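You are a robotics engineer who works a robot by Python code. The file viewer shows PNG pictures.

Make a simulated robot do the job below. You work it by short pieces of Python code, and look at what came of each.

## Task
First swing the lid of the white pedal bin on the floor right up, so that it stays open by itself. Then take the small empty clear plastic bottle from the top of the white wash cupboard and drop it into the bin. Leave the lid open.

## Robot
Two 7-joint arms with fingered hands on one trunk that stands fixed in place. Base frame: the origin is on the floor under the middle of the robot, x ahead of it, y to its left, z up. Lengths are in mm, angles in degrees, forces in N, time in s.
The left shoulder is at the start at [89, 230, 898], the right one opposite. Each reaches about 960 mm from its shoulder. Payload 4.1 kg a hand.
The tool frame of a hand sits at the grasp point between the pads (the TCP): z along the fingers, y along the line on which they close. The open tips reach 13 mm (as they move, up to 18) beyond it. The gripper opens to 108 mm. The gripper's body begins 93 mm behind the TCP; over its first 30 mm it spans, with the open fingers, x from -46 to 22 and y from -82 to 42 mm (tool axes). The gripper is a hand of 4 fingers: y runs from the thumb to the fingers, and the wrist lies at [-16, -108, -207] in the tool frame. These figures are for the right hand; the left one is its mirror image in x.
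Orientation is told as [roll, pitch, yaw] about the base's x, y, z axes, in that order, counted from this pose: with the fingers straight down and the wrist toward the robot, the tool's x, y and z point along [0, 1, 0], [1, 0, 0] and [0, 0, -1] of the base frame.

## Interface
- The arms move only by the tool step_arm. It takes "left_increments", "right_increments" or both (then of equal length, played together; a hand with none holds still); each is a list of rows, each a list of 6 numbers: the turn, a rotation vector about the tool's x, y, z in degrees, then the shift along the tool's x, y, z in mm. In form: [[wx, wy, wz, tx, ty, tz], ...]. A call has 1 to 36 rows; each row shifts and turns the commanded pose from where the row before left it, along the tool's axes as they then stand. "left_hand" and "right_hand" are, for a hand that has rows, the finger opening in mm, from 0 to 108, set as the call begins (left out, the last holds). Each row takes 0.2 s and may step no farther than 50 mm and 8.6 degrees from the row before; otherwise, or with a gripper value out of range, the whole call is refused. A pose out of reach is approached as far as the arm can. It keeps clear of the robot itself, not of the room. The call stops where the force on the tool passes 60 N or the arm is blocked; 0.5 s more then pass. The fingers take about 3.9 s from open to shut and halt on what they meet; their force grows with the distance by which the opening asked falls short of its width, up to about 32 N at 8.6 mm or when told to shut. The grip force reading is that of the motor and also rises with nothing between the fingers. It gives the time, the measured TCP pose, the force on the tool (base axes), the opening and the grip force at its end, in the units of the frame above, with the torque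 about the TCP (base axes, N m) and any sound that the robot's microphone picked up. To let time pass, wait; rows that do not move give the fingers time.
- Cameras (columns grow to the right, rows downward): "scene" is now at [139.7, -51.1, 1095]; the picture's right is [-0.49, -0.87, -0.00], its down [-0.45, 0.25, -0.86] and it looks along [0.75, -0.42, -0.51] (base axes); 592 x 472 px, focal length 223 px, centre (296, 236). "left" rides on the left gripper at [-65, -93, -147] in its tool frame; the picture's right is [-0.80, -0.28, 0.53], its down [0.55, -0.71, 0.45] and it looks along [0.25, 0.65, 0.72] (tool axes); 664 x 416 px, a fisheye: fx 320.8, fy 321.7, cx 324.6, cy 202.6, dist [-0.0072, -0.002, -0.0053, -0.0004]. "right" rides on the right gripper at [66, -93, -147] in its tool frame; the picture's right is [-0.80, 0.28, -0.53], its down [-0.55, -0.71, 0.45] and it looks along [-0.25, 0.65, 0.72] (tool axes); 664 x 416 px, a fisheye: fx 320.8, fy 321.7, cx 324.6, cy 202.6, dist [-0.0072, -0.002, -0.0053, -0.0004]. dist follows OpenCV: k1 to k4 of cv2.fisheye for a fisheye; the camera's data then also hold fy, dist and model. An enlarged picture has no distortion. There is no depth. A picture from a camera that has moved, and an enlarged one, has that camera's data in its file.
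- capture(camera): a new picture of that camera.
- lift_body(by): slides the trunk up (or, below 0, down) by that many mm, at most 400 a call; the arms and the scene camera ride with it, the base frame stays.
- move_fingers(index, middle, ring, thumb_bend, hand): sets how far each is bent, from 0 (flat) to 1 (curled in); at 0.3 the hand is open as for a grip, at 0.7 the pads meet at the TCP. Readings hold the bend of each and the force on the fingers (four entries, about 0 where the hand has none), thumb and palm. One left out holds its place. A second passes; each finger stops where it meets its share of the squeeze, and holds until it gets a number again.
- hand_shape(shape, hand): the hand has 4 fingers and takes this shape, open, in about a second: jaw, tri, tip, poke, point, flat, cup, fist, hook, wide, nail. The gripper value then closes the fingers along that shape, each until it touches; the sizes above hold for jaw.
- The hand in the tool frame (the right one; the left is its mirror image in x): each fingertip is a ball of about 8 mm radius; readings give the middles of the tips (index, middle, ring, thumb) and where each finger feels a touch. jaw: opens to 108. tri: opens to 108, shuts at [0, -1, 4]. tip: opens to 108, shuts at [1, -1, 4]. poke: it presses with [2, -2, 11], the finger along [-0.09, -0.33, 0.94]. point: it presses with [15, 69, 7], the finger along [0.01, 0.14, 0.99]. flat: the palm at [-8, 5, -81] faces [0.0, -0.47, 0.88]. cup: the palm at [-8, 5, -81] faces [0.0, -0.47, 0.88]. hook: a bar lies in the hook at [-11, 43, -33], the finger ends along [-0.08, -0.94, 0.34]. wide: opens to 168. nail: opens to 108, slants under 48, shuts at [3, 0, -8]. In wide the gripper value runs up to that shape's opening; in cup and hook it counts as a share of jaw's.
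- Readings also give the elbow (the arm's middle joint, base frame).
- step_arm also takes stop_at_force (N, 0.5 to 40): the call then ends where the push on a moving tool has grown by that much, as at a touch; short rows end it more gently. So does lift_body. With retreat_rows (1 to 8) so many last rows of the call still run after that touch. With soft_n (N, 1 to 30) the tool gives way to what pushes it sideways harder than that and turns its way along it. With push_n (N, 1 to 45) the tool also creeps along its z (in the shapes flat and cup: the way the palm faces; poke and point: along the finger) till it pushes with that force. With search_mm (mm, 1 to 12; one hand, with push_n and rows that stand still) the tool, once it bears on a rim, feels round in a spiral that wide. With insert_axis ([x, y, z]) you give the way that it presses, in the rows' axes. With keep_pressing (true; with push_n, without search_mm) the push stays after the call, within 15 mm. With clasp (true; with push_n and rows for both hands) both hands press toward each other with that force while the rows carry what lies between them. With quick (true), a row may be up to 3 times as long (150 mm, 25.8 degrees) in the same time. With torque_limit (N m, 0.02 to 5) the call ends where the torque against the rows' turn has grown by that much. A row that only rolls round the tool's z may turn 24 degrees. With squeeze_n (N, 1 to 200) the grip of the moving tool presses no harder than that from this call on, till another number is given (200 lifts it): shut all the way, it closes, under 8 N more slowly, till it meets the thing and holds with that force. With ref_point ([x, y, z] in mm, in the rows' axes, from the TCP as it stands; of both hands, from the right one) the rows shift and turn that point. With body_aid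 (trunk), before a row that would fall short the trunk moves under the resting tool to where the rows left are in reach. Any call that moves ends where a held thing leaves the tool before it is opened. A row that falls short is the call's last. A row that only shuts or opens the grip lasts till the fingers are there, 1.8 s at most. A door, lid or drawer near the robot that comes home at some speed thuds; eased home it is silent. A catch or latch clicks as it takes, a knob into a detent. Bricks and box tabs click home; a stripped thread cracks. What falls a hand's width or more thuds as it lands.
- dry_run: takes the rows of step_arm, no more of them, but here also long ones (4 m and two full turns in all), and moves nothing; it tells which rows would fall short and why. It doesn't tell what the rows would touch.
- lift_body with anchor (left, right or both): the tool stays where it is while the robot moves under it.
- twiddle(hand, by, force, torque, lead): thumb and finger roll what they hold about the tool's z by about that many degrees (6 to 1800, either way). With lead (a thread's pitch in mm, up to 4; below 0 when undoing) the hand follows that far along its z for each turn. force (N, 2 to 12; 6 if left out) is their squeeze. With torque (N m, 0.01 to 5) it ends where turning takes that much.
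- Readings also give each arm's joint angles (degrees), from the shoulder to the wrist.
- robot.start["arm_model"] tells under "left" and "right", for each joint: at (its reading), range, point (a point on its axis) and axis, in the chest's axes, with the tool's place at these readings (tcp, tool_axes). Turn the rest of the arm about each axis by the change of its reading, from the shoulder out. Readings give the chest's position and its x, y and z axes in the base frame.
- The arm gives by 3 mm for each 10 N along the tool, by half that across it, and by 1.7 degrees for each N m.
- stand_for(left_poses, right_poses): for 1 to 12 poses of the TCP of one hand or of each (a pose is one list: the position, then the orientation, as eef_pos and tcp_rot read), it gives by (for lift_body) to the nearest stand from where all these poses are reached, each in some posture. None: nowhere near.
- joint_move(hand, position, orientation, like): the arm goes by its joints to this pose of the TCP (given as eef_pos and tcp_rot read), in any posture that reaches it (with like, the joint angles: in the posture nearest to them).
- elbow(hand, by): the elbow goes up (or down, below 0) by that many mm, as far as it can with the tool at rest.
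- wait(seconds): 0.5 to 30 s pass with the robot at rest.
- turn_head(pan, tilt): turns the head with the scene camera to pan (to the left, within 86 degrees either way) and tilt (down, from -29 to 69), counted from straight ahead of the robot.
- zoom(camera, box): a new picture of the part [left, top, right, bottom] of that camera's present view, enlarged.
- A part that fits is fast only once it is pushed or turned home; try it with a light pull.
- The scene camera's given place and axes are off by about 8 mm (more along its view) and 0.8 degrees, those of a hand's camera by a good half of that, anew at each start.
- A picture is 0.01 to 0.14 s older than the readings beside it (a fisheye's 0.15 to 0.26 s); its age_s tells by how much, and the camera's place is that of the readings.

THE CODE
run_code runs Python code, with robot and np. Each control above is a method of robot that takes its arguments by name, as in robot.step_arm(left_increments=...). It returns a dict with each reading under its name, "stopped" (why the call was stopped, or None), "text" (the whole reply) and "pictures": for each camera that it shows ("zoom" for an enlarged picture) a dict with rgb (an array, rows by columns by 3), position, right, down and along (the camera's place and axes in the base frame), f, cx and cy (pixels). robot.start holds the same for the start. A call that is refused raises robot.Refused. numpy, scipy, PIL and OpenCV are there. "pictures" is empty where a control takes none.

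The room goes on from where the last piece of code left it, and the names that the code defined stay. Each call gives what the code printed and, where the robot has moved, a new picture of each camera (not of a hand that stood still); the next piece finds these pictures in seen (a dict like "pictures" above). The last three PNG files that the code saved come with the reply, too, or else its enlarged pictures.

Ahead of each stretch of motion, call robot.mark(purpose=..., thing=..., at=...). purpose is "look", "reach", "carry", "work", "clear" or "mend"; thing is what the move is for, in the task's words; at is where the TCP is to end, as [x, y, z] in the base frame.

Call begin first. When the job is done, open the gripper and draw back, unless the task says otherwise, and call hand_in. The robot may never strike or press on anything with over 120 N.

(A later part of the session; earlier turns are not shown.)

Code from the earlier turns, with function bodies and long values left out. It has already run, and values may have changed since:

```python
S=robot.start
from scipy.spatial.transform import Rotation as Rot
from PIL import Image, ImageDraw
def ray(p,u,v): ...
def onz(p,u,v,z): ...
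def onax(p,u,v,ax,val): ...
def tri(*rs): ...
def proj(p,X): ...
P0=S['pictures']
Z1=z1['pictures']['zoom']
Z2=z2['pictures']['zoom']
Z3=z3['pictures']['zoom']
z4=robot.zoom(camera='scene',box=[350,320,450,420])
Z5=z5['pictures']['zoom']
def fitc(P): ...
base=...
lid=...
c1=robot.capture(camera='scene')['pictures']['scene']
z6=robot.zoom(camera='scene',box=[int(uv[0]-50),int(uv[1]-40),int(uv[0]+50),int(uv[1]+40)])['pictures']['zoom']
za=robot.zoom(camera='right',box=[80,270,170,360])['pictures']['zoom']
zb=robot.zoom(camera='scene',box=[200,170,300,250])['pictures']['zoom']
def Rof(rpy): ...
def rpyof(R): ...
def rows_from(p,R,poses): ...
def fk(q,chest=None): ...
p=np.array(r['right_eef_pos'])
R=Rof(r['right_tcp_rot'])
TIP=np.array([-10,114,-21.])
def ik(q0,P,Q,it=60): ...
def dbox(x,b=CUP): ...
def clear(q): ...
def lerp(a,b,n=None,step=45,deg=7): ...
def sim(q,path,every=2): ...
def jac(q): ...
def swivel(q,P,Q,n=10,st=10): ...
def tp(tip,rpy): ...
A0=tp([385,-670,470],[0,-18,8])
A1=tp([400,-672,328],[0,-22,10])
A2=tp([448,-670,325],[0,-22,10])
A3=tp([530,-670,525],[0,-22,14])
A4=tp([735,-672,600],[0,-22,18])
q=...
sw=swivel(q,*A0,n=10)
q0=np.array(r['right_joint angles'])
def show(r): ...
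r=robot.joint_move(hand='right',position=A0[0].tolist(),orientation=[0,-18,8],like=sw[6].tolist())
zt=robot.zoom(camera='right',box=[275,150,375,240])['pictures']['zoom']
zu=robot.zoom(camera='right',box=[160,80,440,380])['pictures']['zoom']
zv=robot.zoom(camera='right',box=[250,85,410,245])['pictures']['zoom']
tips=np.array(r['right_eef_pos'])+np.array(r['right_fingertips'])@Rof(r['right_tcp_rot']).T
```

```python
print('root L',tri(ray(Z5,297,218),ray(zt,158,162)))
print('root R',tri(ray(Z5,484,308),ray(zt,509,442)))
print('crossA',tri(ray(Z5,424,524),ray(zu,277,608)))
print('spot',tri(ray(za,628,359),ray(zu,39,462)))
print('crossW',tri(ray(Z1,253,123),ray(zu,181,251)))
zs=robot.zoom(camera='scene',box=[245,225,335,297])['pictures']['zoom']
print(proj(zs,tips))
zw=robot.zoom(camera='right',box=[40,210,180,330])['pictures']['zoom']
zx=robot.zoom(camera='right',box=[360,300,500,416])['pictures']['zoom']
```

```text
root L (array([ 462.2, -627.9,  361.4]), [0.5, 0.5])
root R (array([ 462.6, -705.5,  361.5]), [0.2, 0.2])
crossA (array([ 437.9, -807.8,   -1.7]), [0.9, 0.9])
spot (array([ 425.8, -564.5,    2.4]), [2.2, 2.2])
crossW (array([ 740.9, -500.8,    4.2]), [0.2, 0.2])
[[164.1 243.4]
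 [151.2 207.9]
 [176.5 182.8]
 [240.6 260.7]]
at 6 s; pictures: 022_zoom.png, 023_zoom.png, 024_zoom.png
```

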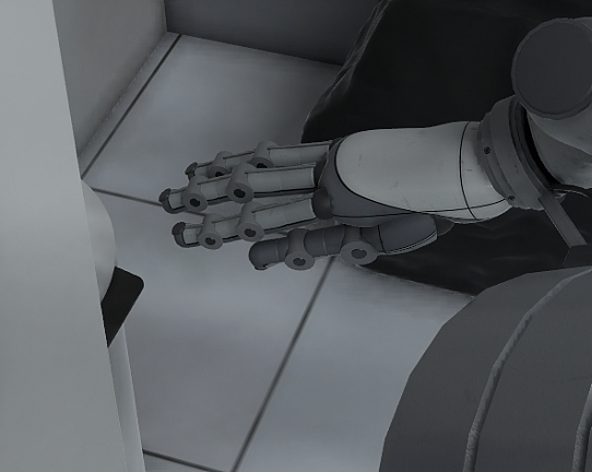

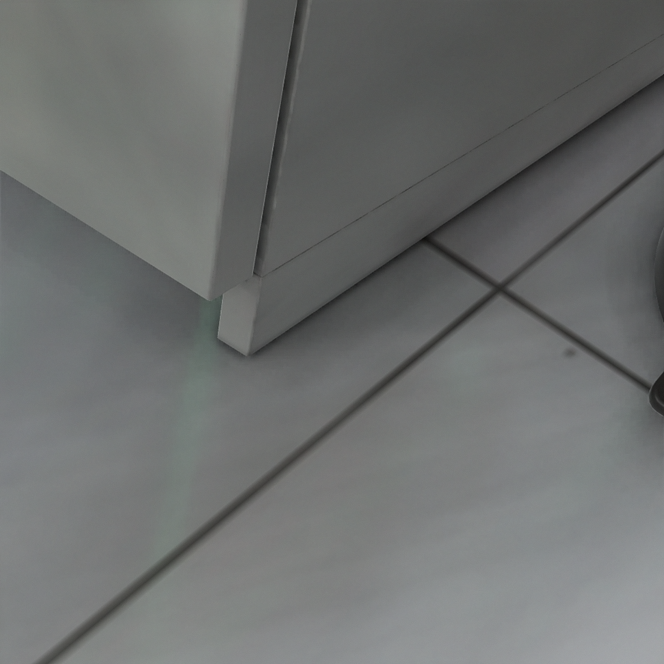

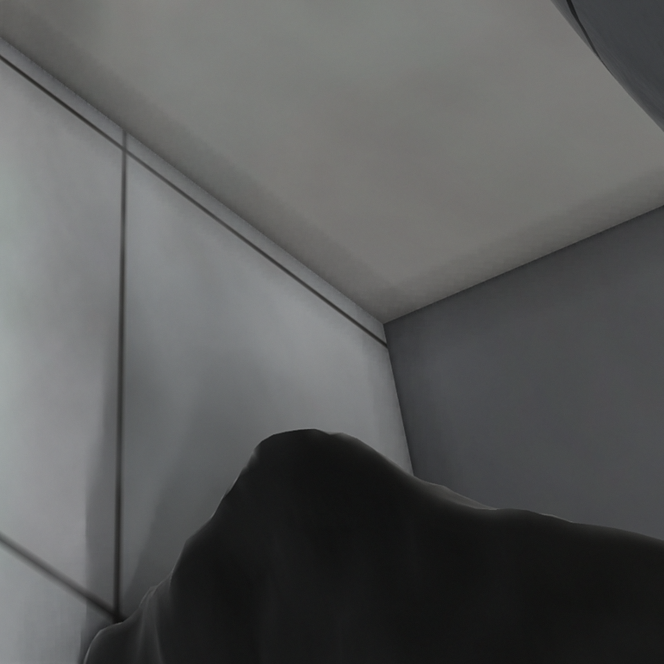

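```python
from scipy.optimize import least_squares
tips0=np.array(S['right_eef_pos'])+np.array(S['right_fingertips'])@Rof(S['right_tcp_rot']).T
def overlay(pic,pts,box,name,scale=6,rad=8):
    im=Image.fromarray(pic['rgb']).crop(box);im=im.resize((im.width*scale,im.height*scale),Image.BICUBIC);d=ImageDraw.Draw(im)
    for X,uv in zip(np.atleast_2d(pts),proj(pic,pts)):
        rr=rad*pic['f']/np.linalg.norm(X-pic['position'])*scale;u,v=(uv-np.array(box[:2]))*scale
        d.ellipse([u-rr,v-rr,u+rr,v+rr],outline=(255,0,0))
    im.save(name)
def corr(p,x):
    C=np.array([p['right'],p['down'],p['along']]).T
    C2=C@Rot.from_rotvec(np.radians(x[3:6])).as_matrix()
    q=dict(p);q['position']=np.array(p['position'])+C@x[:3];q['right'],q['down'],q['along']=C2.T
    return q
Z4=z4['pictures']['zoom']
obs={ # name: (z or None, [(cam,pic,u,v,sig)])
'rootL':(None,[('h',Z5,297,218,4),('h',zt,158,162,4)]),
'rootR':(None,[('h',Z5,484,308,4),('h',zt,509,442,4),('s',z6,329,180,3),('s',zs,115,266,3)]),
'A':(0,[('h',Z5,424,524,4),('h',zu,277,608,2),('s',z6,433,369,3),('s',Z4,316,187,3)]),
'spot':(0,[('h',za,628,359,3),('h',zw,570,353,3)]),
'B':(0,[('h',za,568,318,3),('h',zw,499,287,3)]),
'W':(0,[('h',Z1,253,123,2),('h',zu,181,251,2)]),
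'room':(0,[('h',zx,384,323,2),('s',zs,167,32,3),('s',zb,415,352,3),('h',P0['right'],357,351,1.5)]),
'C':(0,[('h',zx,117,619,3),('s',z6,531,161,4),('s',Z4,492,63,3)]),
'cup':(None,[('h',za,327,226,3),('s',zb,226,228,3)]),
'cap':(None,[('h',Z2,356,233,2),('s',Z3,297.5,91,2),('s',c1,30,108,1.5)]),
}
fixed=[('s',zs,tips[0],184,234,4),('s',zs,tips[1],172,200,4),('s',zs,tips[3],260,254,5)]
names=list(obs)
def solveBA():
    names=list(obs)
    X0=[tri(*[ray(o[1],o[2],o[3]) for o in obs[n][1]])[0] for n in names]
    def res(x):
        e=[x[:3]/3,x[3:6]/.3,x[6:9]/np.array([5,5,8]),x[9:12]/.5];m={'h':x[:6],'s':x[6:12]}
        for i,n in enumerate(names):
            X=x[12+3*i:15+3*i]
            if obs[n][0] is not None:e.append([(X[2]-obs[n][0])/1.])
            for c,pic,u,v,s in obs[n][1]: e.append((proj(corr(pic,m[c]),X)[0]-[u,v])/s)
        for c,pic,X,u,v,s in fixed: e.append((proj(corr(pic,m[c]),X)[0]-[u,v])/s)
        return np.concatenate(e)
    sol=least_squares(res,np.r_[np.zeros(12),np.ravel(X0)],loss='soft_l1')
    print('hand',sol.x[:6].round(2).tolist(),'scene',sol.x[6:12].round(2).tolist(),'rms',np.sqrt((sol.fun**2).mean()))
    for i,n in enumerate(names):print(n,sol.x[12+3*i:15+3*i])
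    return sol.x[:6],sol.x[6:12]
XH,XS=solveBA()
overlay(corr(P0['right'],XH),tips0,(270,130,430,400),'o1.png',4)
overlay(corr(zv,XH),tips,(0,0,664,664),'o2.png',1)
```

```text
hand [-2.72, 6.63, 4.02, -0.28, 0.0, 0.18] scene [2.78, 0.54, -8.61, -0.2, -0.89, 0.22] rms 0.5452858044091643
rootL [ 455.4 -631.1  355.6]
rootR [ 454.9 -707.8  356. ]
A [ 428.6 -807.7    0.1]
spot [ 419.2 -567.5    0. ]
B [ 428.7 -505.4    0.1]
W [ 732.7 -505.6    0. ]
room [  750.7 -1398.9     0.1]
C [  428.1 -1109.4     0. ]
cup [ 326.3 -434.1  839.6]
cap [ 522.  -294.6 1041. ]
at 6 s; pictures: o1.png, o2.png
```

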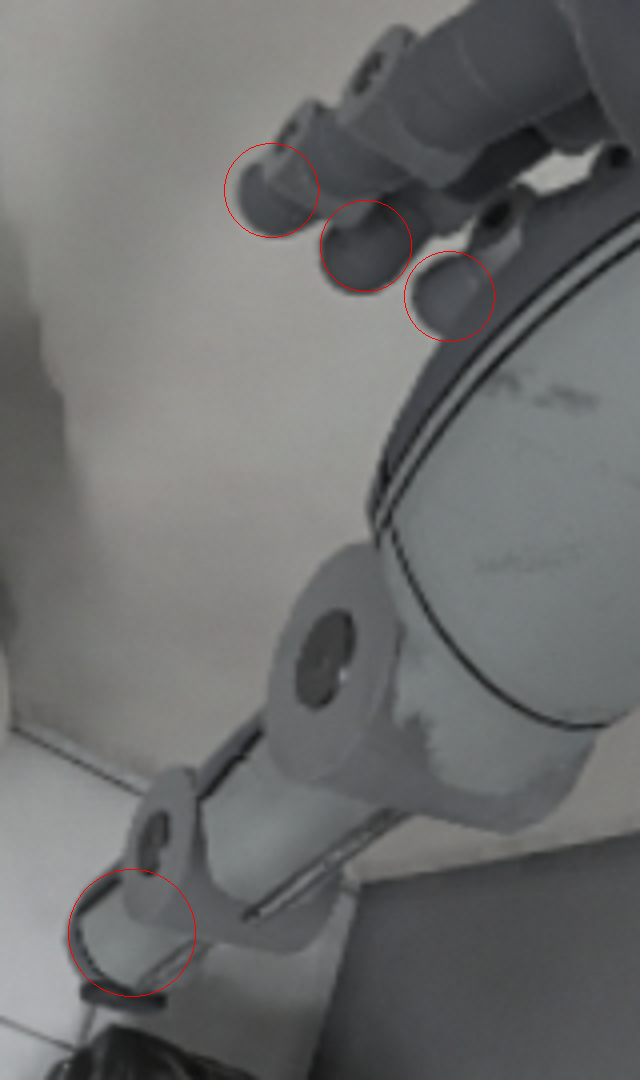

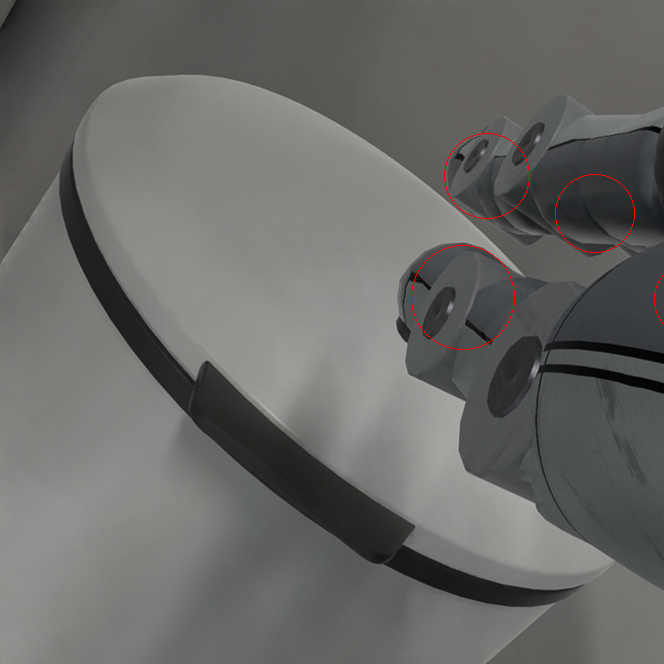

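```python
fixed+=[('h',P0['right'],tips0[0],270+280/4,130+193/4,1),('h',P0['right'],tips0[1],270+364/4,130+251/4,1),('h',P0['right'],tips0[2],270+456/4,130+295/4,1),('h',P0['right'],tips0[3],270+128/4,130+935/4,1.5)]
XH,XS=solveBA()
h=lambda p:corr(p,XH); sc=lambda p:corr(p,XS)
print('tab',[onz(h(Z5),*q,356) for q in [(297,218),(270,298),(440,376),(484,308)]])
print('lid',fitc([onz(h(Z1),*q,353) for q in lid]))
print('base',fitc([onz(h(q[0]),q[1],q[2],8) for q in base]))
print('hinge',onz(h(Z1),435,111,354),onz(h(Z1),497,148,354))
print('tab lower front edge',onax(h(zt),300,410,0,429),'upper',onax(h(zt),310,385,0,429))
print('wall',onz(h(Z1),215,92,0),onz(h(Z1),545,265,0),onz(h(zu),152,219,0),onz(h(zx),125,130,0))
print('cup corner',tri(ray(h(za),328,320),ray(sc(zb),298,221)))
```

```text
hand [-2.94, 6.47, 4.2, -0.25, -0.06, 0.1] scene [3.42, 0.44, -8.55, -0.21, -0.95, 0.2] rms 0.5963933135238093
rootL [ 455.4 -630.4  355.5]
rootR [ 455.  -707.1  355.9]
A [ 428.8 -807.1    0.1]
spot [ 418.9 -567.1    0. ]
B [ 428.3 -504.9    0.1]
W [ 732.  -504.6    0. ]
room [  751.9 -1397.8     0.1]
C [  428.9 -1109.      0. ]
cup [ 326.  -433.8  839.7]
cap [ 521.3 -294.2 1041. ]
tab [array([ 455.3, -630.1,  356. ]), array([ 429. , -635.4,  356. ]), array([ 429.6, -703.1,  356. ]), array([ 455.4, -706.8,  356. ])]
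lid (array([ 574.3, -669. ]), np.float64(125.6598482973179), array([-0.5, -0.3,  0. ,  0. ,  0.2,  0.6, -1. ,  0.5,  0.1, -0. ,  0.3,
       -0.3, -0. ,  0.4]))
base (array([ 576.2, -669.4]), np.float64(126.64791126805599), array([-1.1, -1.9, -0.8, -1.7, -1.4,  1. ,  0.2,  0.4,  3.1,  2.8, -0.3,
       -0.4]))
hinge [ 697.5 -635.4  354. ] [ 696.1 -705.2  354. ]
tab lower front edge [ 429.  -672.7  350.3] upper [ 429.  -671.1  355. ]
wall [ 742.6 -447.8    0. ] [ 749.9 -908.5    0. ] [ 748.2 -449.7    0. ] [  751.  -1107.8     0. ]
cup corner (array([ 306.5, -449.7,  837.1]), [0.0, 0.0])
at 6 s; pictures: none, as the robot has not moved
```

```python
TIP=np.array([-11.7,114.4,-21.0])
def cur(r): return (np.array(r['right_eef_pos']),Rof(r['right_tcp_rot']))
CMD=A0
def go(path,**kw):
    global CMD,r
    r=robot.step_arm(right_increments=rows_from(*CMD,path),**kw)
    CMD=path[-1] if r['stopped'] is None else cur(r)
    show(r);print('  cmd',CMD[0],rpyof(CMD[1]))
    return r
path=[tp([388,-671,452],[0,-19.5,8.5]),tp([392,-669,422],[0,-22,9.5]),tp([397,-667,390],[0,-24.5,10.5]),tp([402,-665,361],[0,-26.5,11.3]),tp([407,-664,341],[0,-27.5,11.8]),tp([414,-663,332],[0,-28,12])]
print(robot.dry_run(right_increments=rows_from(*CMD,path))['text'])
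robot.mark(purpose="reach",thing="lid of the white pedal bin",at=[float(x) for x in tp([438,-663,335],[0,-28,12])[0].round()])
go(path)
zt2=robot.zoom(camera='right',box=[290,50,450,200])['pictures']['zoom']
zs2=robot.zoom(camera='scene',box=[245,240,325,304])['pictures']['zoom']
```

```text
every row is in reach
right fingertips at the last pose, as now bent (base frame): [[396.0, -643.0, 326.0], [413.0, -662.0, 332.0], [409.0, -688.0, 332.0], [351.0, -650.0, 312.0]]
stopped None t 7.8
  right_eef_pos [322.6, -671.3, 259.2]
  right_tcp_rot [-0.1, -28.0, 12.1]
  right_contact_force [0.0, -0.5, -0.4]
  right_wrist_torque [0.06, 0.0, 0.01]
  right_grip_width 0.0
  right_gripper_force 0.1
  right_bend [0.02, 0.0, 0.0, 0.71]
  right_finger forces [0.1, 0.1, 0.1, 0.1, 0.0, 0.1]
  right_fingertips [[12.7, 99.5, -21.9], [-11.7, 114.4, -21.0], [-34.9, 105.5, -25.2], [13.8, 53.6, -31.3]]
  right_joint angles [-15.0, 32.9, 39.4, 61.3, 105.6, -61.8, -94.5]
  right_elbow [-5.9, -462.4, 562.8]
  chest position [1.9, -1.5, 865.7]
  left_eef_pos [617.8, -23.3, 1154.7]
  * right joints allow a turn about the tool's z of [40.0, -110.0]
  clear (251, 284, 236)
  tips base [[ 395.8 -642.6  325.2]
 [ 414.2 -663.6  331.5]
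 [ 409.4 -688.3  331. ]
 [ 351.6 -650.9  312. ]]
  cmd [ 322.4 -670.5  259.8] [  0. -28.  12.]
at 8 s; pictures: scene, right, 027_zoom.png, 028_zoom.png
```

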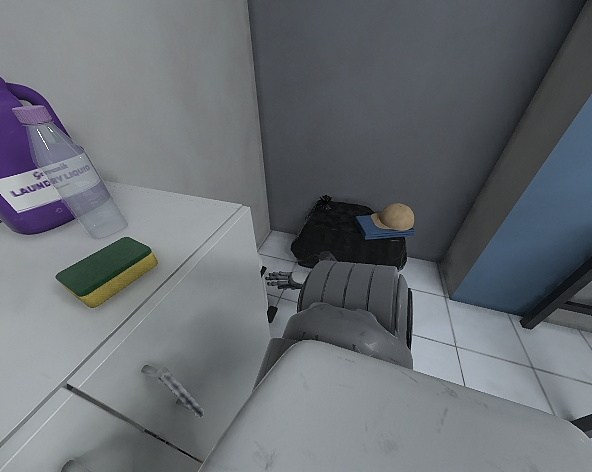

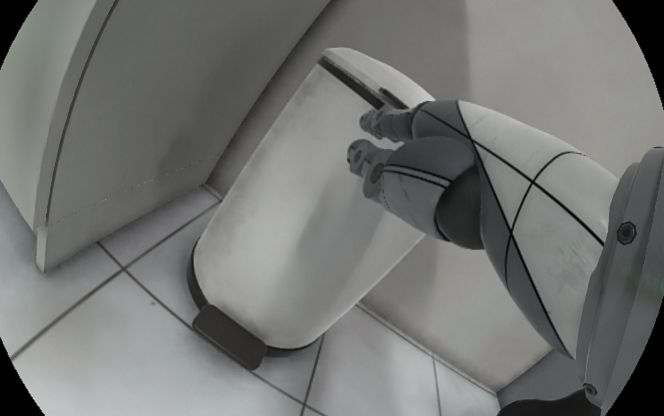

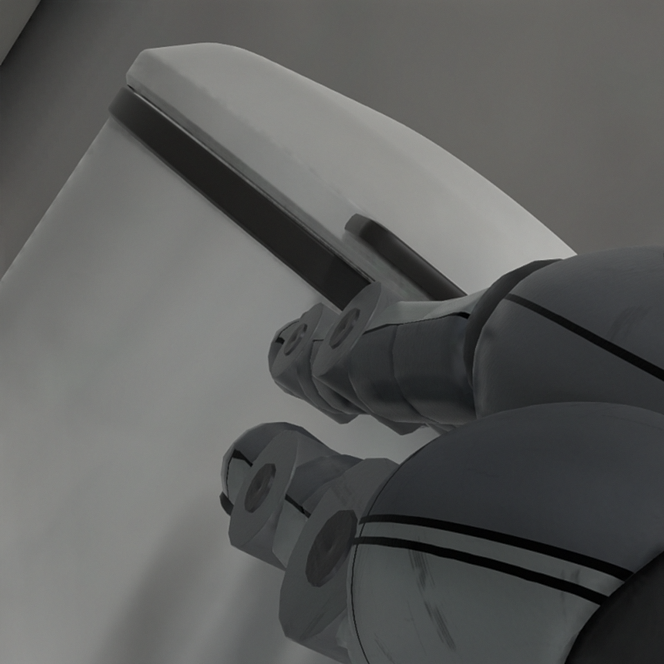

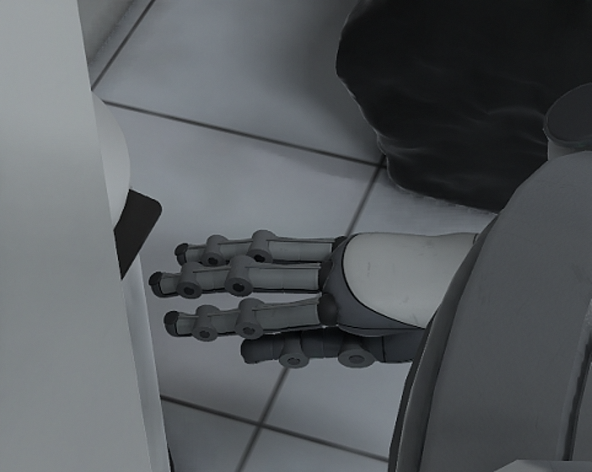

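```python
def tipsb(r): return np.array(r['right_eef_pos'])+np.array(r['right_fingertips'])@Rof(r['right_tcp_rot']).T
HG=np.array([698.,-669,348])
def lidpt(rr,y,n,th):
    t=np.radians(th);return HG+np.array([-rr*np.cos(t)+n*np.sin(t),y,rr*np.sin(t)+n*np.cos(t)])
def drawmodel(pic,th,name,tp_=None):
    im=Image.fromarray(pic['rgb']);d=ImageDraw.Draw(im)
    def pl(P,c): d.line([tuple(x) for x in proj(pic,P)],fill=c)
    a=np.linspace(0,2*np.pi,60)
    for t,c in zip(np.atleast_1d(th),[(0,255,0),(255,255,0),(0,255,255)]):
        pl([lidpt(243,38,8,t),lidpt(269,34,8,t),lidpt(269,-34,8,t),lidpt(243,-38,8,t)],c)
        pl([lidpt(123.7+125.7*np.cos(x),125.7*np.sin(x),0,t) for x in a],c)
    pl([[575.5+126.5*np.cos(x),-669+126.5*np.sin(x),2] for x in a],(255,0,255))
    if tp_ is not None:
        for X,(u,v) in zip(tp_,proj(pic,tp_)):
            rr=8*pic['f']/np.linalg.norm(X-pic['position']);d.ellipse([u-rr,v-rr,u+rr,v+rr],outline=(255,0,0))
    im.save(name)
drawmodel(h(zt2),0,'o1.png',tipsb(r));drawmodel(sc(zs2),0,'o2.png',tipsb(r))
def arcpose(th):
    rr=np.interp(th,[0,5,25,100],[260,260,252,250]);return tp(lidpt(rr,6,-7,th),[0,np.interp(th,[0,90],[-28,-24]),np.interp(th,[0,90],[12,18])])
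arc=[tp([427,-663,331],[0,-28,12]),tp([436,-663,332],[0,-28,12]),tp([438,-663,337],[0,-28,12])]+[arcpose(t) for t in (1,3.5,7,12,18,24,30,36,42,48,54,60,66,71,76,80,83,86,88)]
q=sim(r['right_joint angles'],arc,3)
print(robot.dry_run(right_increments=rows_from(*CMD,arc))['text'])
```

```text
0 [ 335.4 -670.5  258.8] [-13.  33.  39.  60. 105. -61. -94.] 0.2 elb [   5. -465.  562.] (250, 273, 227)
3 [ 346.3 -670.6  273.4] [-14.  33.  38.  64. 104. -60. -91.] 0.0 elb [   1. -466.  563.] (251, 271, 220)
6 [ 352.8 -671.9  323.2] [-18.  35.  37.  75. 103. -58. -81.] 0.0 elb [ -25. -473.  575.] (252, 279, 219)
9 [ 383.5 -674.1  397.8] [-20.  40.  35.  86. 100. -55. -67.] 0.0 elb [ -35. -496.  598.] (253, 273, 208)
12 [ 431.  -676.3  461.3] [-18.  46.  33.  90.  97. -54. -56.] 0.0 elb [ -13. -525.  622.] (252, 257, 196)
15 [ 495.4 -678.5  506.9] [-10.  52.  29.  88.  94. -55. -49.] 0.0 elb [  39. -551.  642.] (249, 232, 197)
18 [ 553.  -680.3  527.1] [ -1.  55.  23.  82.  92. -56. -47.] 0.0 elb [  95. -561.  657.] (227, 206, 201)
21 [ 587.4 -681.3  532.1] [  6.  56.  20.  76.  91. -57. -48.] 0.2 elb [ 132. -562.  665.] (198, 186, 203)
every row is in reach
right fingertips at the last pose, as now bent (base frame): [[662.0, -644.0, 593.0], [682.0, -662.0, 598.0], [680.0, -688.0, 599.0], [617.0, -657.0, 582.0]]
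at 8 s; pictures: scene, o1.png, o2.png
```

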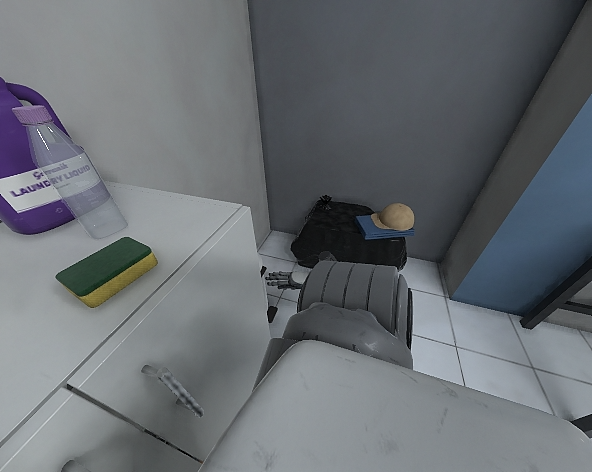

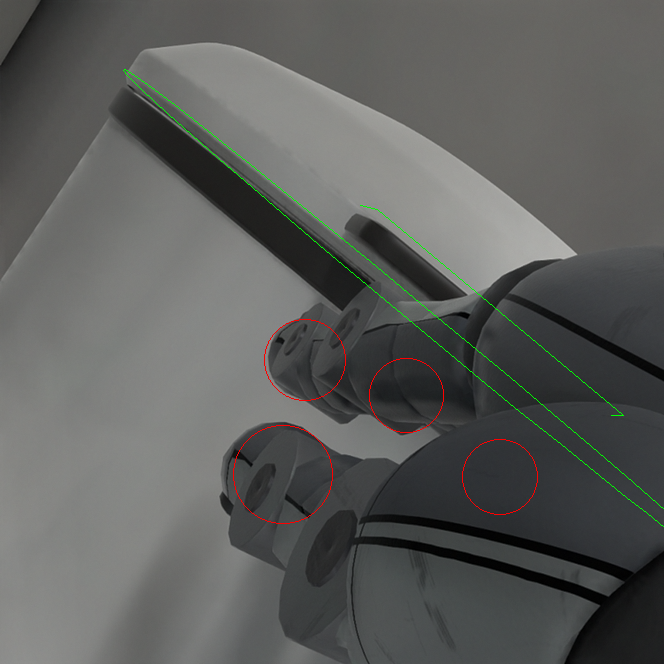

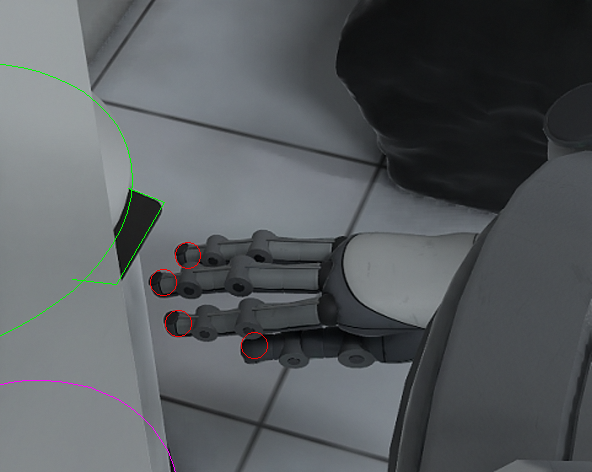

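```python
HG=np.array([698.,-669,346])
robot.mark(purpose="work",thing="lid of the white pedal bin",at=[float(x) for x in arcpose(90)[0].round()])
arc=[tp([426,-663,330.5],[0,-28,12]),tp([435,-663,331],[0,-28,12]),tp([437.5,-663,335],[0,-28,12])]+[arcpose(t) for t in (1,3.5,7,12,18,24,30,36,41,45)]
go(arc)
zt3=robot.zoom(camera='right',box=[220,40,480,340])['pictures']['zoom']
drawmodel(h(zt3),[45,0],'o1.png',tipsb(r))
```

```text
stopped None t 10.7
  right_eef_pos [423.0, -674.9, 449.1]
  right_tcp_rot [0.2, -25.5, 15.1]
  right_contact_force [0.0, -0.8, -1.0]
  right_wrist_torque [0.01, 0.05, 0.02]
  right_grip_width 0.0
  right_gripper_force 0.0
  right_bend [0.02, 0.0, 0.0, 0.71]
  right_finger forces [0.0, 0.7, 0.1, 0.0, 0.0, 0.1]
  right_fingertips [[12.7, 99.5, -21.9], [-12.0, 115.6, -21.0], [-34.9, 105.5, -25.2], [13.8, 53.6, -31.3]]
  right_joint angles [-19.1, 45.6, 33.5, 90.1, 97.8, -54.1, -57.4]
  right_elbow [-20.5, -521.9, 621.5]
  chest position [2.6, -3.1, 866.1]
  left_eef_pos [618.0, -23.6, 1154.5]
  * right_touch [None, [-17.0, 123.8, -19.7], None, None]
  * right joints allow a turn about the tool's z of [270.0, -150.0]
  clear (253, 262, 199)
  tips base [[ 497.3 -641.8  511.7]
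 [ 518.2 -661.7  517.8]
 [ 513.6 -686.7  517.2]
 [ 453.1 -652.6  500.5]]
  cmd [ 421.8 -675.9  449.8] [ -0. -26.  15.]
at 11 s; pictures: scene, right, o1.png
```

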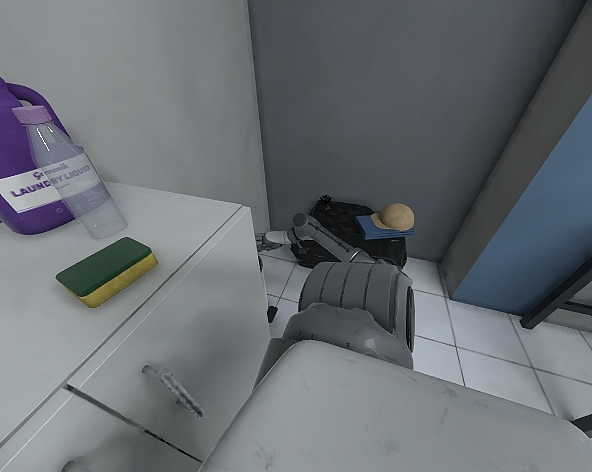

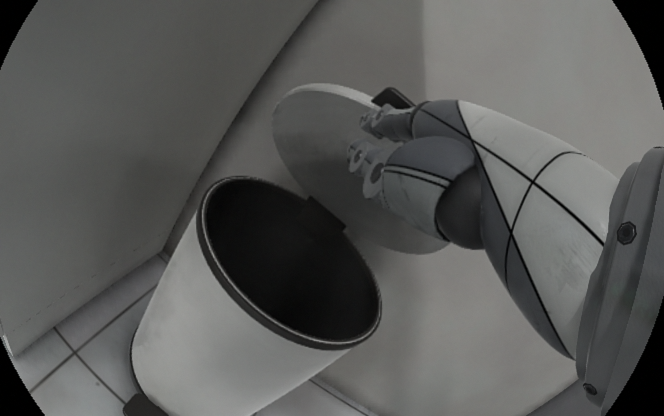

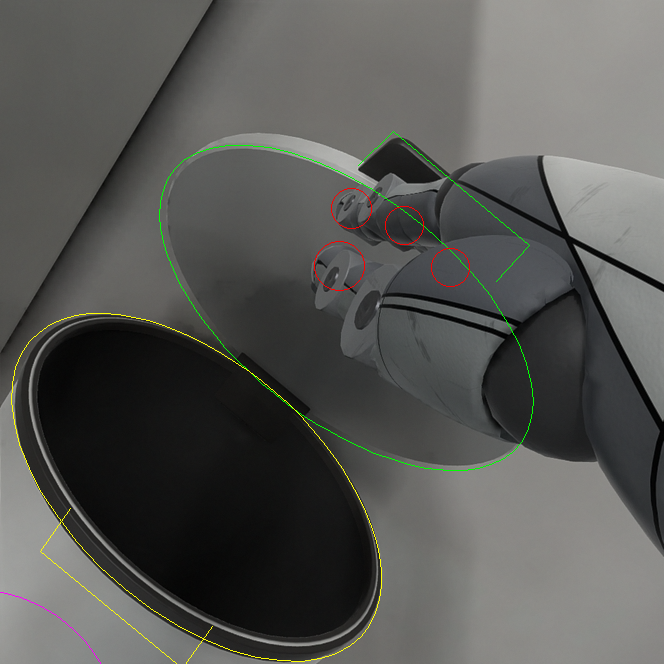

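```python
def arcpose(th):
    rr=np.interp(th,[0,5,25,45,90],[260,260,252,251.5,242]);return tp(lidpt(rr,6,-np.interp(th,[45,90],[7,9]),th),[0,np.interp(th,[0,90],[-28,-24]),np.interp(th,[0,90],[12,18])])
go([arcpose(t) for t in (49,54,60,66,71,76,80,83,85.5,87.5,89,90)])
zt3=robot.zoom(camera='right',box=[220,40,520,400])['pictures']['zoom']
drawmodel(h(zt3),[90,0,100],'o1.png',tipsb(r))
```

```text
stopped None t 13.6
  right_eef_pos [594.8, -681.5, 523.6]
  right_tcp_rot [0.2, -24.0, 17.8]
  right_contact_force [0.2, -0.3, 0.4]
  right_wrist_torque [-0.01, -0.01, 0.01]
  right_grip_width 0.0
  right_gripper_force 0.1
  right_bend [0.01, 0.0, 0.0, 0.71]
  right_finger forces [0.0, 0.1, 0.1, 0.1, 0.0, 0.1]
  right_fingertips [[13.2, 100.1, -22.3], [-11.0, 115.2, -21.3], [-34.9, 105.5, -25.2], [13.8, 53.6, -31.3]]
  right_joint angles [7.1, 55.3, 19.3, 74.4, 91.1, -56.6, -48.9]
  right_elbow [137.6, -556.6, 661.8]
  chest position [1.8, -3.0, 866.2]
  left_eef_pos [617.9, -23.5, 1154.7]
  * right joints allow a turn about the tool's z of [200.0, -50.0]
  clear (193, 182, 203)
  tips base [[ 669.2 -643.8  584.7]
 [ 690.2 -662.5  589.9]
 [ 687.5 -688.5  589.4]
 [ 625.1 -657.4  574. ]]
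  cmd [ 594.1 -681.5  522.3] [  0. -24.  18.]
at 14 s; pictures: scene, right, o1.png
```

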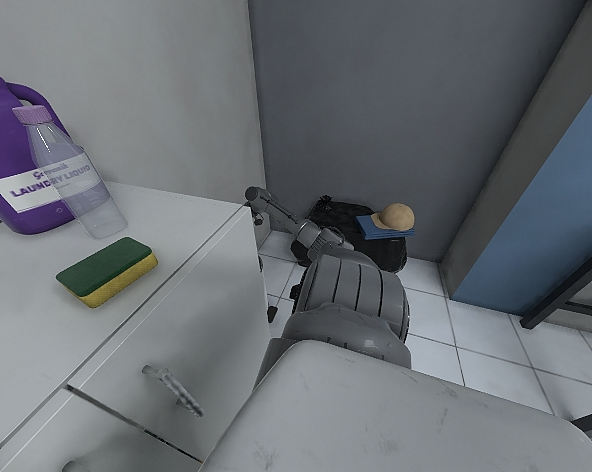

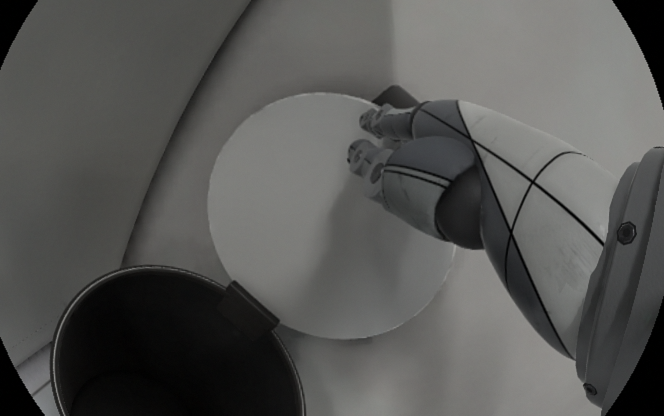

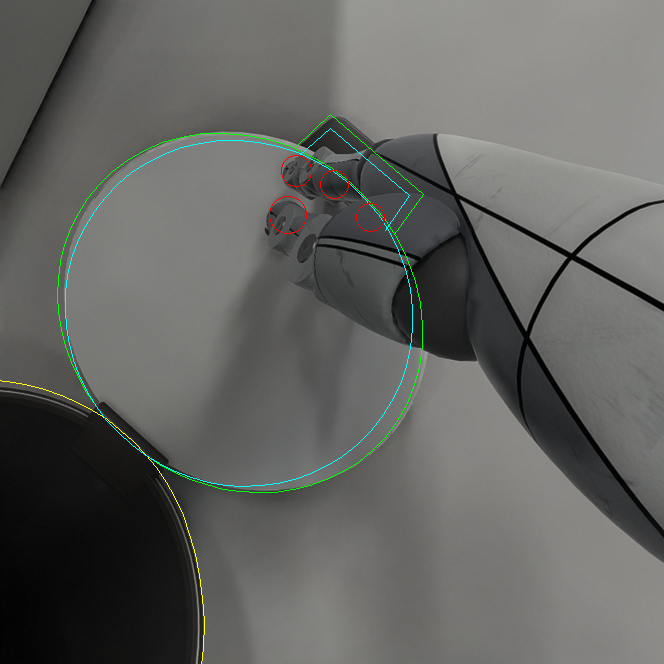

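```python
import time
time.sleep(2.0)
zt4=robot.zoom(camera='right',box=[220,40,520,400])['pictures']['zoom']
drawmodel(h(zt4),[90,0,100],'o1.png',tipsb(r))
zt5=robot.zoom(camera='right',box=[330,60,450,180])['pictures']['zoom']
drawmodel(h(zt5),[90,95,100],'o2.png',tipsb(r))
cc=robot.capture(camera='right');print(cc['text']);cc=cc['pictures']['right']
drawmodel(h(cc),[90,0,100],'o3.png',tipsb(r))
```

```text
taken
at 14 s; pictures: o1.png, o2.png, o3.png
```

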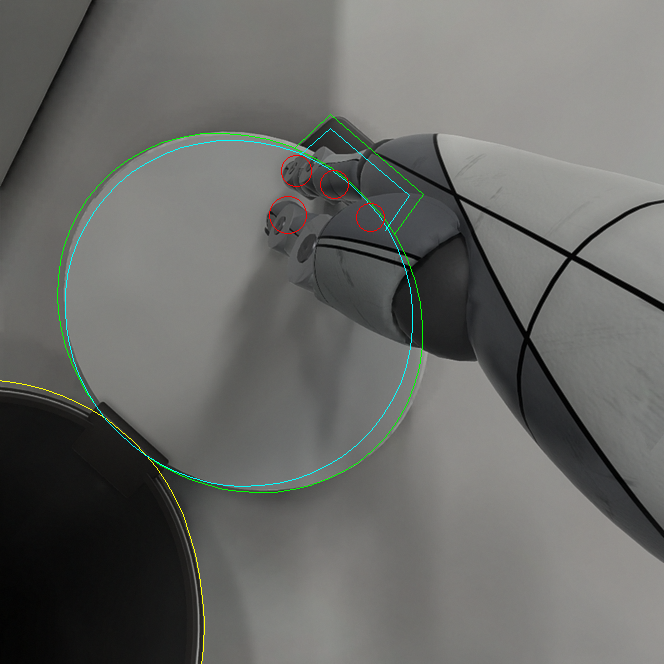

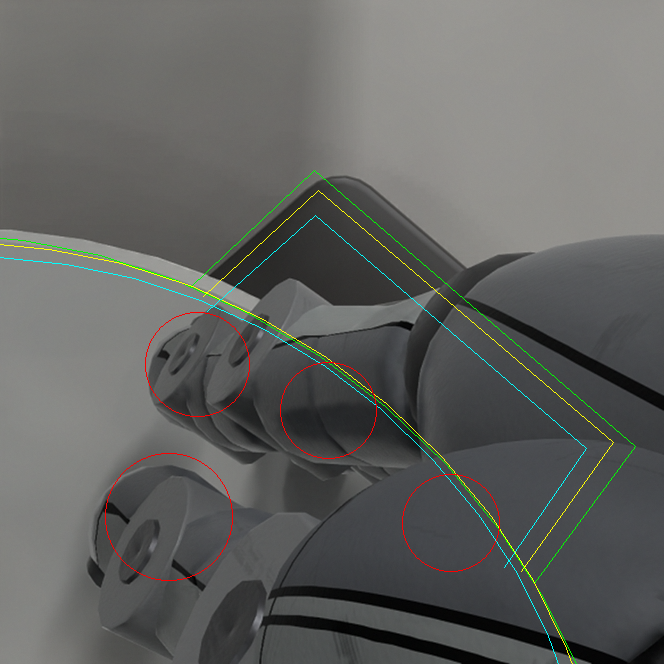

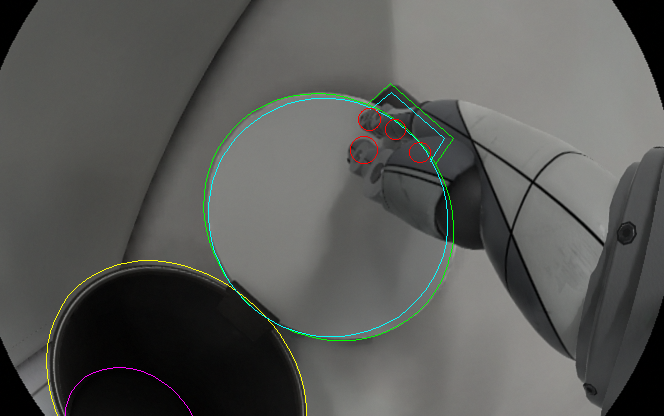

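```python
robot.mark(purpose="work",thing="lid of the white pedal bin",at=[float(x) for x in arcpose(95)[0].round()])
go([arcpose(t) for t in np.linspace(90.6,95,8)],stop_at_force=1.2)
zt4=robot.zoom(camera='right',box=[220,40,520,400])['pictures']['zoom']
drawmodel(h(zt4),[95,0,100],'o1.png',tipsb(r))
cc=robot.capture(camera='right')['pictures']['right']
drawmodel(h(cc),[95,0],'o3.png',tipsb(r))
```

```text
stopped stopped in row 7 (right hand): the force on the tool changed by as much as was asked; the commanded pose now lies on the row's line, as far along as the tool got t 15.6
  right_eef_pos [609.9, -681.1, 522.8]
  right_tcp_rot [0.2, -24.0, 17.8]
  right_contact_force [0.3, 0.7, -0.1]
  right_wrist_torque [0.0, 0.02, -0.05]
  right_grip_width 0.0
  right_gripper_force 0.0
  right_bend [0.01, 0.0, 0.0, 0.71]
  right_finger forces [0.0, 0.0, 0.0, 0.1, 0.0, 0.0]
  right_fingertips [[13.2, 100.1, -22.3], [-11.0, 115.2, -21.3], [-34.9, 105.5, -25.2], [13.8, 53.6, -31.3]]
  right_joint angles [10.0, 55.2, 17.9, 71.7, 90.5, -56.7, -49.5]
  right_elbow [155.8, -555.2, 664.3]
  chest position [1.9, -3.0, 866.2]
  left_eef_pos [618.0, -23.3, 1154.7]
  * right joints allow a turn about the tool's z of [200.0, -40.0]
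  * stopped in row 7 (right hand) the force on the tool changed by as much as was asked; the commanded pose now lies on the row's line, as far along as the tool got
  clear (180, 172, 203)
  tips base [[ 684.3 -643.4  583.9]
 [ 705.3 -662.1  589.1]
 [ 702.6 -688.1  588.6]
 [ 640.2 -657.   573.2]]
  cmd [ 609.9 -681.1  522.8] [  0.2 -24.   17.8]
at 16 s; pictures: scene, right, o1.png, o3.png
```

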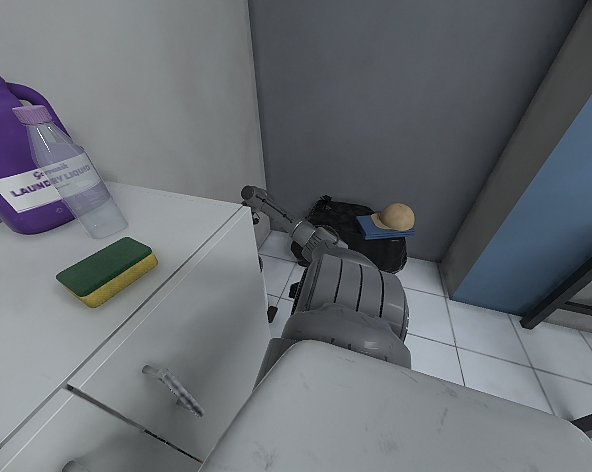

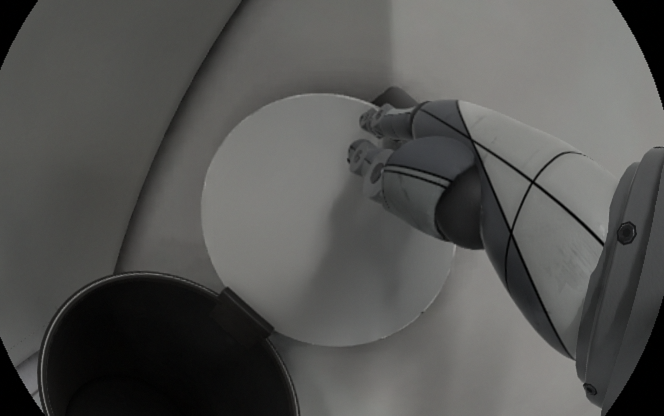

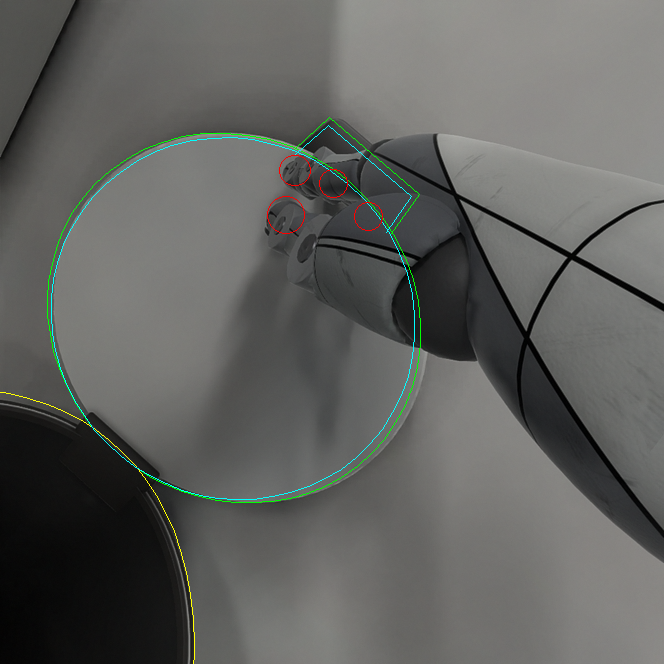

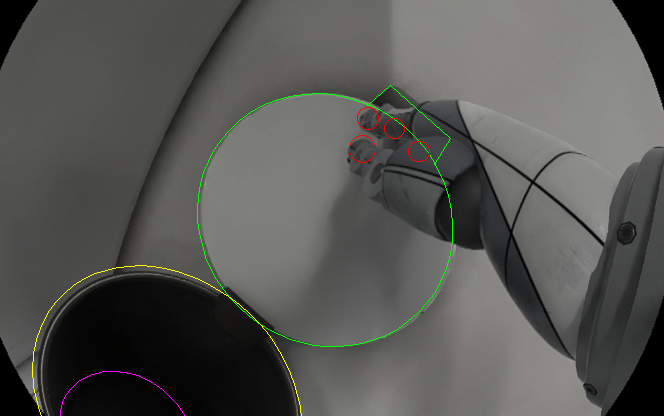

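```python
robot.mark(purpose="work",thing="lid of the white pedal bin",at=[float(x) for x in arcpose(97)[0].round()])
go([(CMD[0]+np.array([3.25,0,-0.3])*k,CMD[1]) for k in range(1,5)],stop_at_force=2.2)
zt6=robot.zoom(camera='right',box=[220,40,520,400])['pictures']['zoom']
drawmodel(h(zt6),[97,0,102],'o1.png',tipsb(r))
cc=robot.capture(camera='right')['pictures']['right']
drawmodel(h(cc),[97,0],'o3.png',tipsb(r))
```

```text
stopped stopped in row 2 (right hand): the force on the tool changed by as much as was asked; the commanded pose now lies on the row's line, as far along as the tool got t 16.5
  right_eef_pos [611.5, -681.3, 521.8]
  right_tcp_rot [0.1, -24.3, 18.0]
  right_contact_force [-0.7, 0.4, -0.6]
  right_wrist_torque [-0.01, -0.08, 0.0]
  right_grip_width 0.0
  right_gripper_force 0.0
  right_bend [0.01, 0.01, 0.0, 0.71]
  right_finger forces [0.1, 0.7, 0.1, 0.1, 0.0, 0.1]
  right_fingertips [[12.7, 100.8, -22.3], [-12.3, 113.9, -21.2], [-34.9, 105.5, -25.2], [13.8, 53.6, -31.3]]
  right_joint angles [10.1, 55.1, 17.9, 71.5, 90.6, -56.7, -49.9]
  right_elbow [154.3, -555.9, 664.2]
  chest position [1.9, -3.0, 866.2]
  left_eef_pos [618.0, -23.1, 1154.6]
  * right_touch [None, [-15.9, 122.8, -19.6], None, None]
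  * right joints allow a turn about the tool's z of [190.0, -40.0]
  * stopped in row 2 (right hand) the force on the tool changed by as much as was asked; the commanded pose now lies on the row's line, as far along as the tool got
  clear (179, 171, 203)
  tips base [[ 686.2 -643.7  583.6]
 [ 705.8 -663.6  588. ]
 [ 703.9 -688.   588.1]
 [ 641.5 -657.1  572.4]]
  cmd [ 611.5 -681.3  521.8] [  0.1 -24.3  18. ]
at 16 s; pictures: scene, o1.png, o3.png
```

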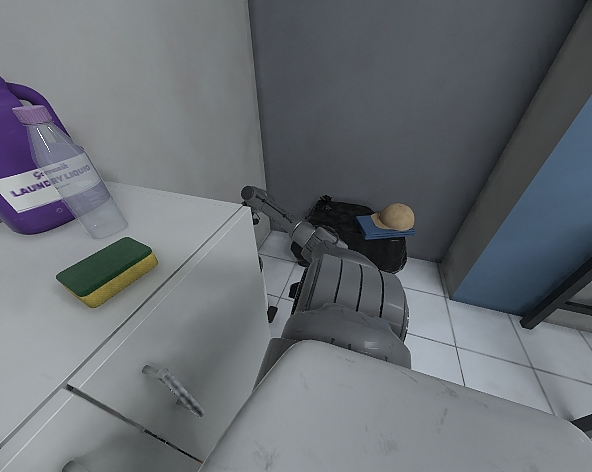

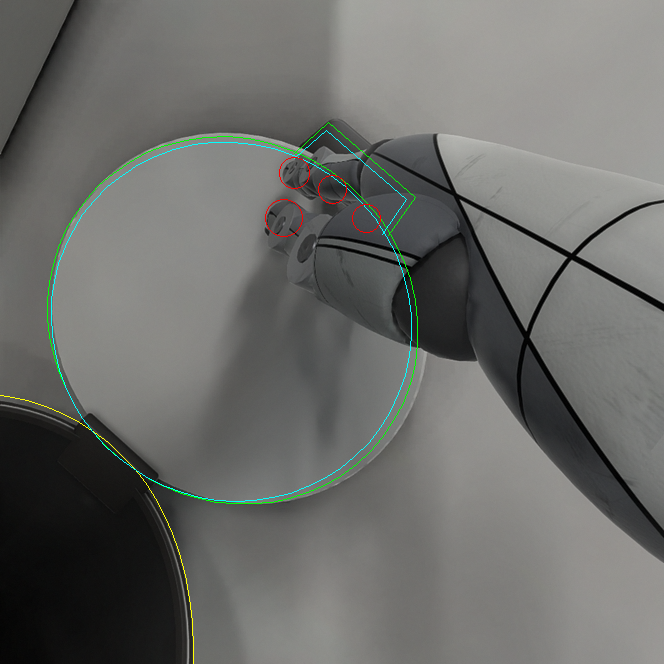

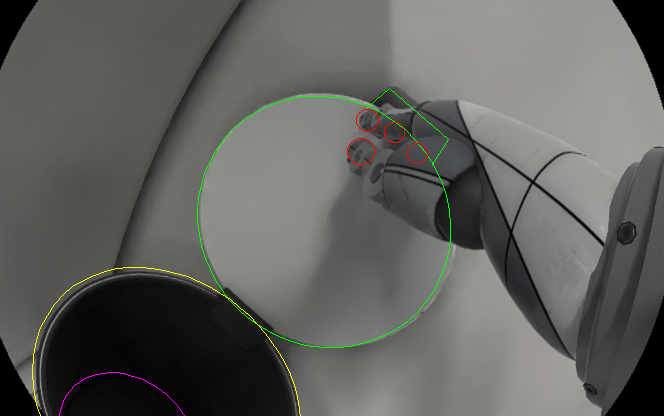

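```python
path=[tp([698,-663,589],[0,-24,18]),tp([680,-664,596],[0,-23.5,18]),tp([658,-665,615],[0,-22.5,18.5]),tp([641,-665,645],[0,-21,19]),tp([631,-664,678],[0,-19.5,19.5]),tp([627,-663,700],[0,-18.5,20])]
robot.mark(purpose="clear",thing="lid of the white pedal bin",at=[float(x) for x in path[-1][0].round()])
go(path)
cc=robot.capture(camera='right')['pictures']['right']
drawmodel(h(cc),[95,0],'o3.png',tipsb(r))
# bottle measures
CAP=np.array([521.3,-294.2,1041.])
def atplane(pic,u,v,X):
    o,d=ray(pic,u,v);n=X-o;n[2]=0;n/=np.linalg.norm(n);return o+d*((X-o)@n)/(d@n)
s3=sc(Z3)
for nm,a,b in [('cap top',(269,92),(326,92)),('cap bottom',(269,120),(325,120)),('neck',(273,132),(322,132)),('shoulder',(245,210),(347,210)),('foot',(247,395),(337,400))]:
    A,B=atplane(s3,*a,CAP),atplane(s3,*b,CAP);print(nm,(A+B)/2,round(np.linalg.norm(A-B),1))
print('purple foot',[onz(s3,*q,839) for q in [(126,335),(160,357),(245,345)]],[onz(h(Z2),*q,839) for q in [(450,440),(590,507),(635,490)]])
print('purple cap',tri(ray(sc(P0['scene']),285,87),ray(P0['left'],614,42)))
print('sponge',[onz(sc(P0['scene']),*q,868) for q in [(275,250),(322,241),(338,262),(284,275)]])
```

```text
stopped None t 18.2
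  right_eef_pos [527.6, -685.5, 646.8]
  right_tcp_rot [-0.1, -18.0, 19.8]
  right_contact_force [0.3, 0.8, 0.9]
  right_wrist_torque [0.02, -0.02, 0.01]
  right_grip_width 0.0
  right_gripper_force 0.0
  right_bend [0.01, 0.0, 0.0, 0.71]
  right_finger forces [0.1, 0.0, 0.0, 0.0, 0.0, 0.0]
  right_fingertips [[12.7, 100.8, -22.3], [-12.2, 113.8, -20.9], [-34.9, 105.5, -25.2], [13.8, 53.6, -31.3]]
  right_joint angles [-3.8, 66.7, 29.0, 89.6, 94.1, -65.5, -34.0]
  right_elbow [81.3, -597.5, 728.2]
  chest position [1.6, -3.0, 866.2]
  left_eef_pos [618.0, -23.5, 1154.6]
  * right joints allow a turn about the tool's z of [190.0, -140.0]
  clear (239, 233, 208)
  tips base [[ 607.  -643.4  699.1]
 [ 627.5 -662.5  701.9]
 [ 626.5 -687.   703.4]
 [ 561.8 -658.5  693.1]]
  cmd [ 527.3 -686.8  643.8] [  0.  -18.5  20. ]
cap top [ 521.2 -294.4 1040.2] 32.1
cap bottom [ 521.2 -294.4 1025.4] 32.1
neck [ 520.9 -294.8 1018.9] 28.3
shoulder [ 521.  -294.7  974. ] 62.0
foot [ 521.  -294.7  843.3] 63.0
purple foot [array([ 688.7, -234.7,  839. ]), array([ 635.5, -243. ,  839. ]), array([ 621.2, -311.6,  839. ])] [array([ 610.5, -280.1,  839. ]), array([ 630. , -377.7,  839. ]), array([ 670.6, -392.4,  839. ])]
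purple cap (array([ 650.5, -308.6, 1126.3]), [0.7, 0.7])
sponge [array([ 443.5, -174.6,  868. ]), array([ 426.4, -266. ,  868. ]), array([ 358.9, -252. ,  868. ]), array([ 374.1, -158.9,  868. ])]
at 18 s; pictures: scene, right, o3.png
```

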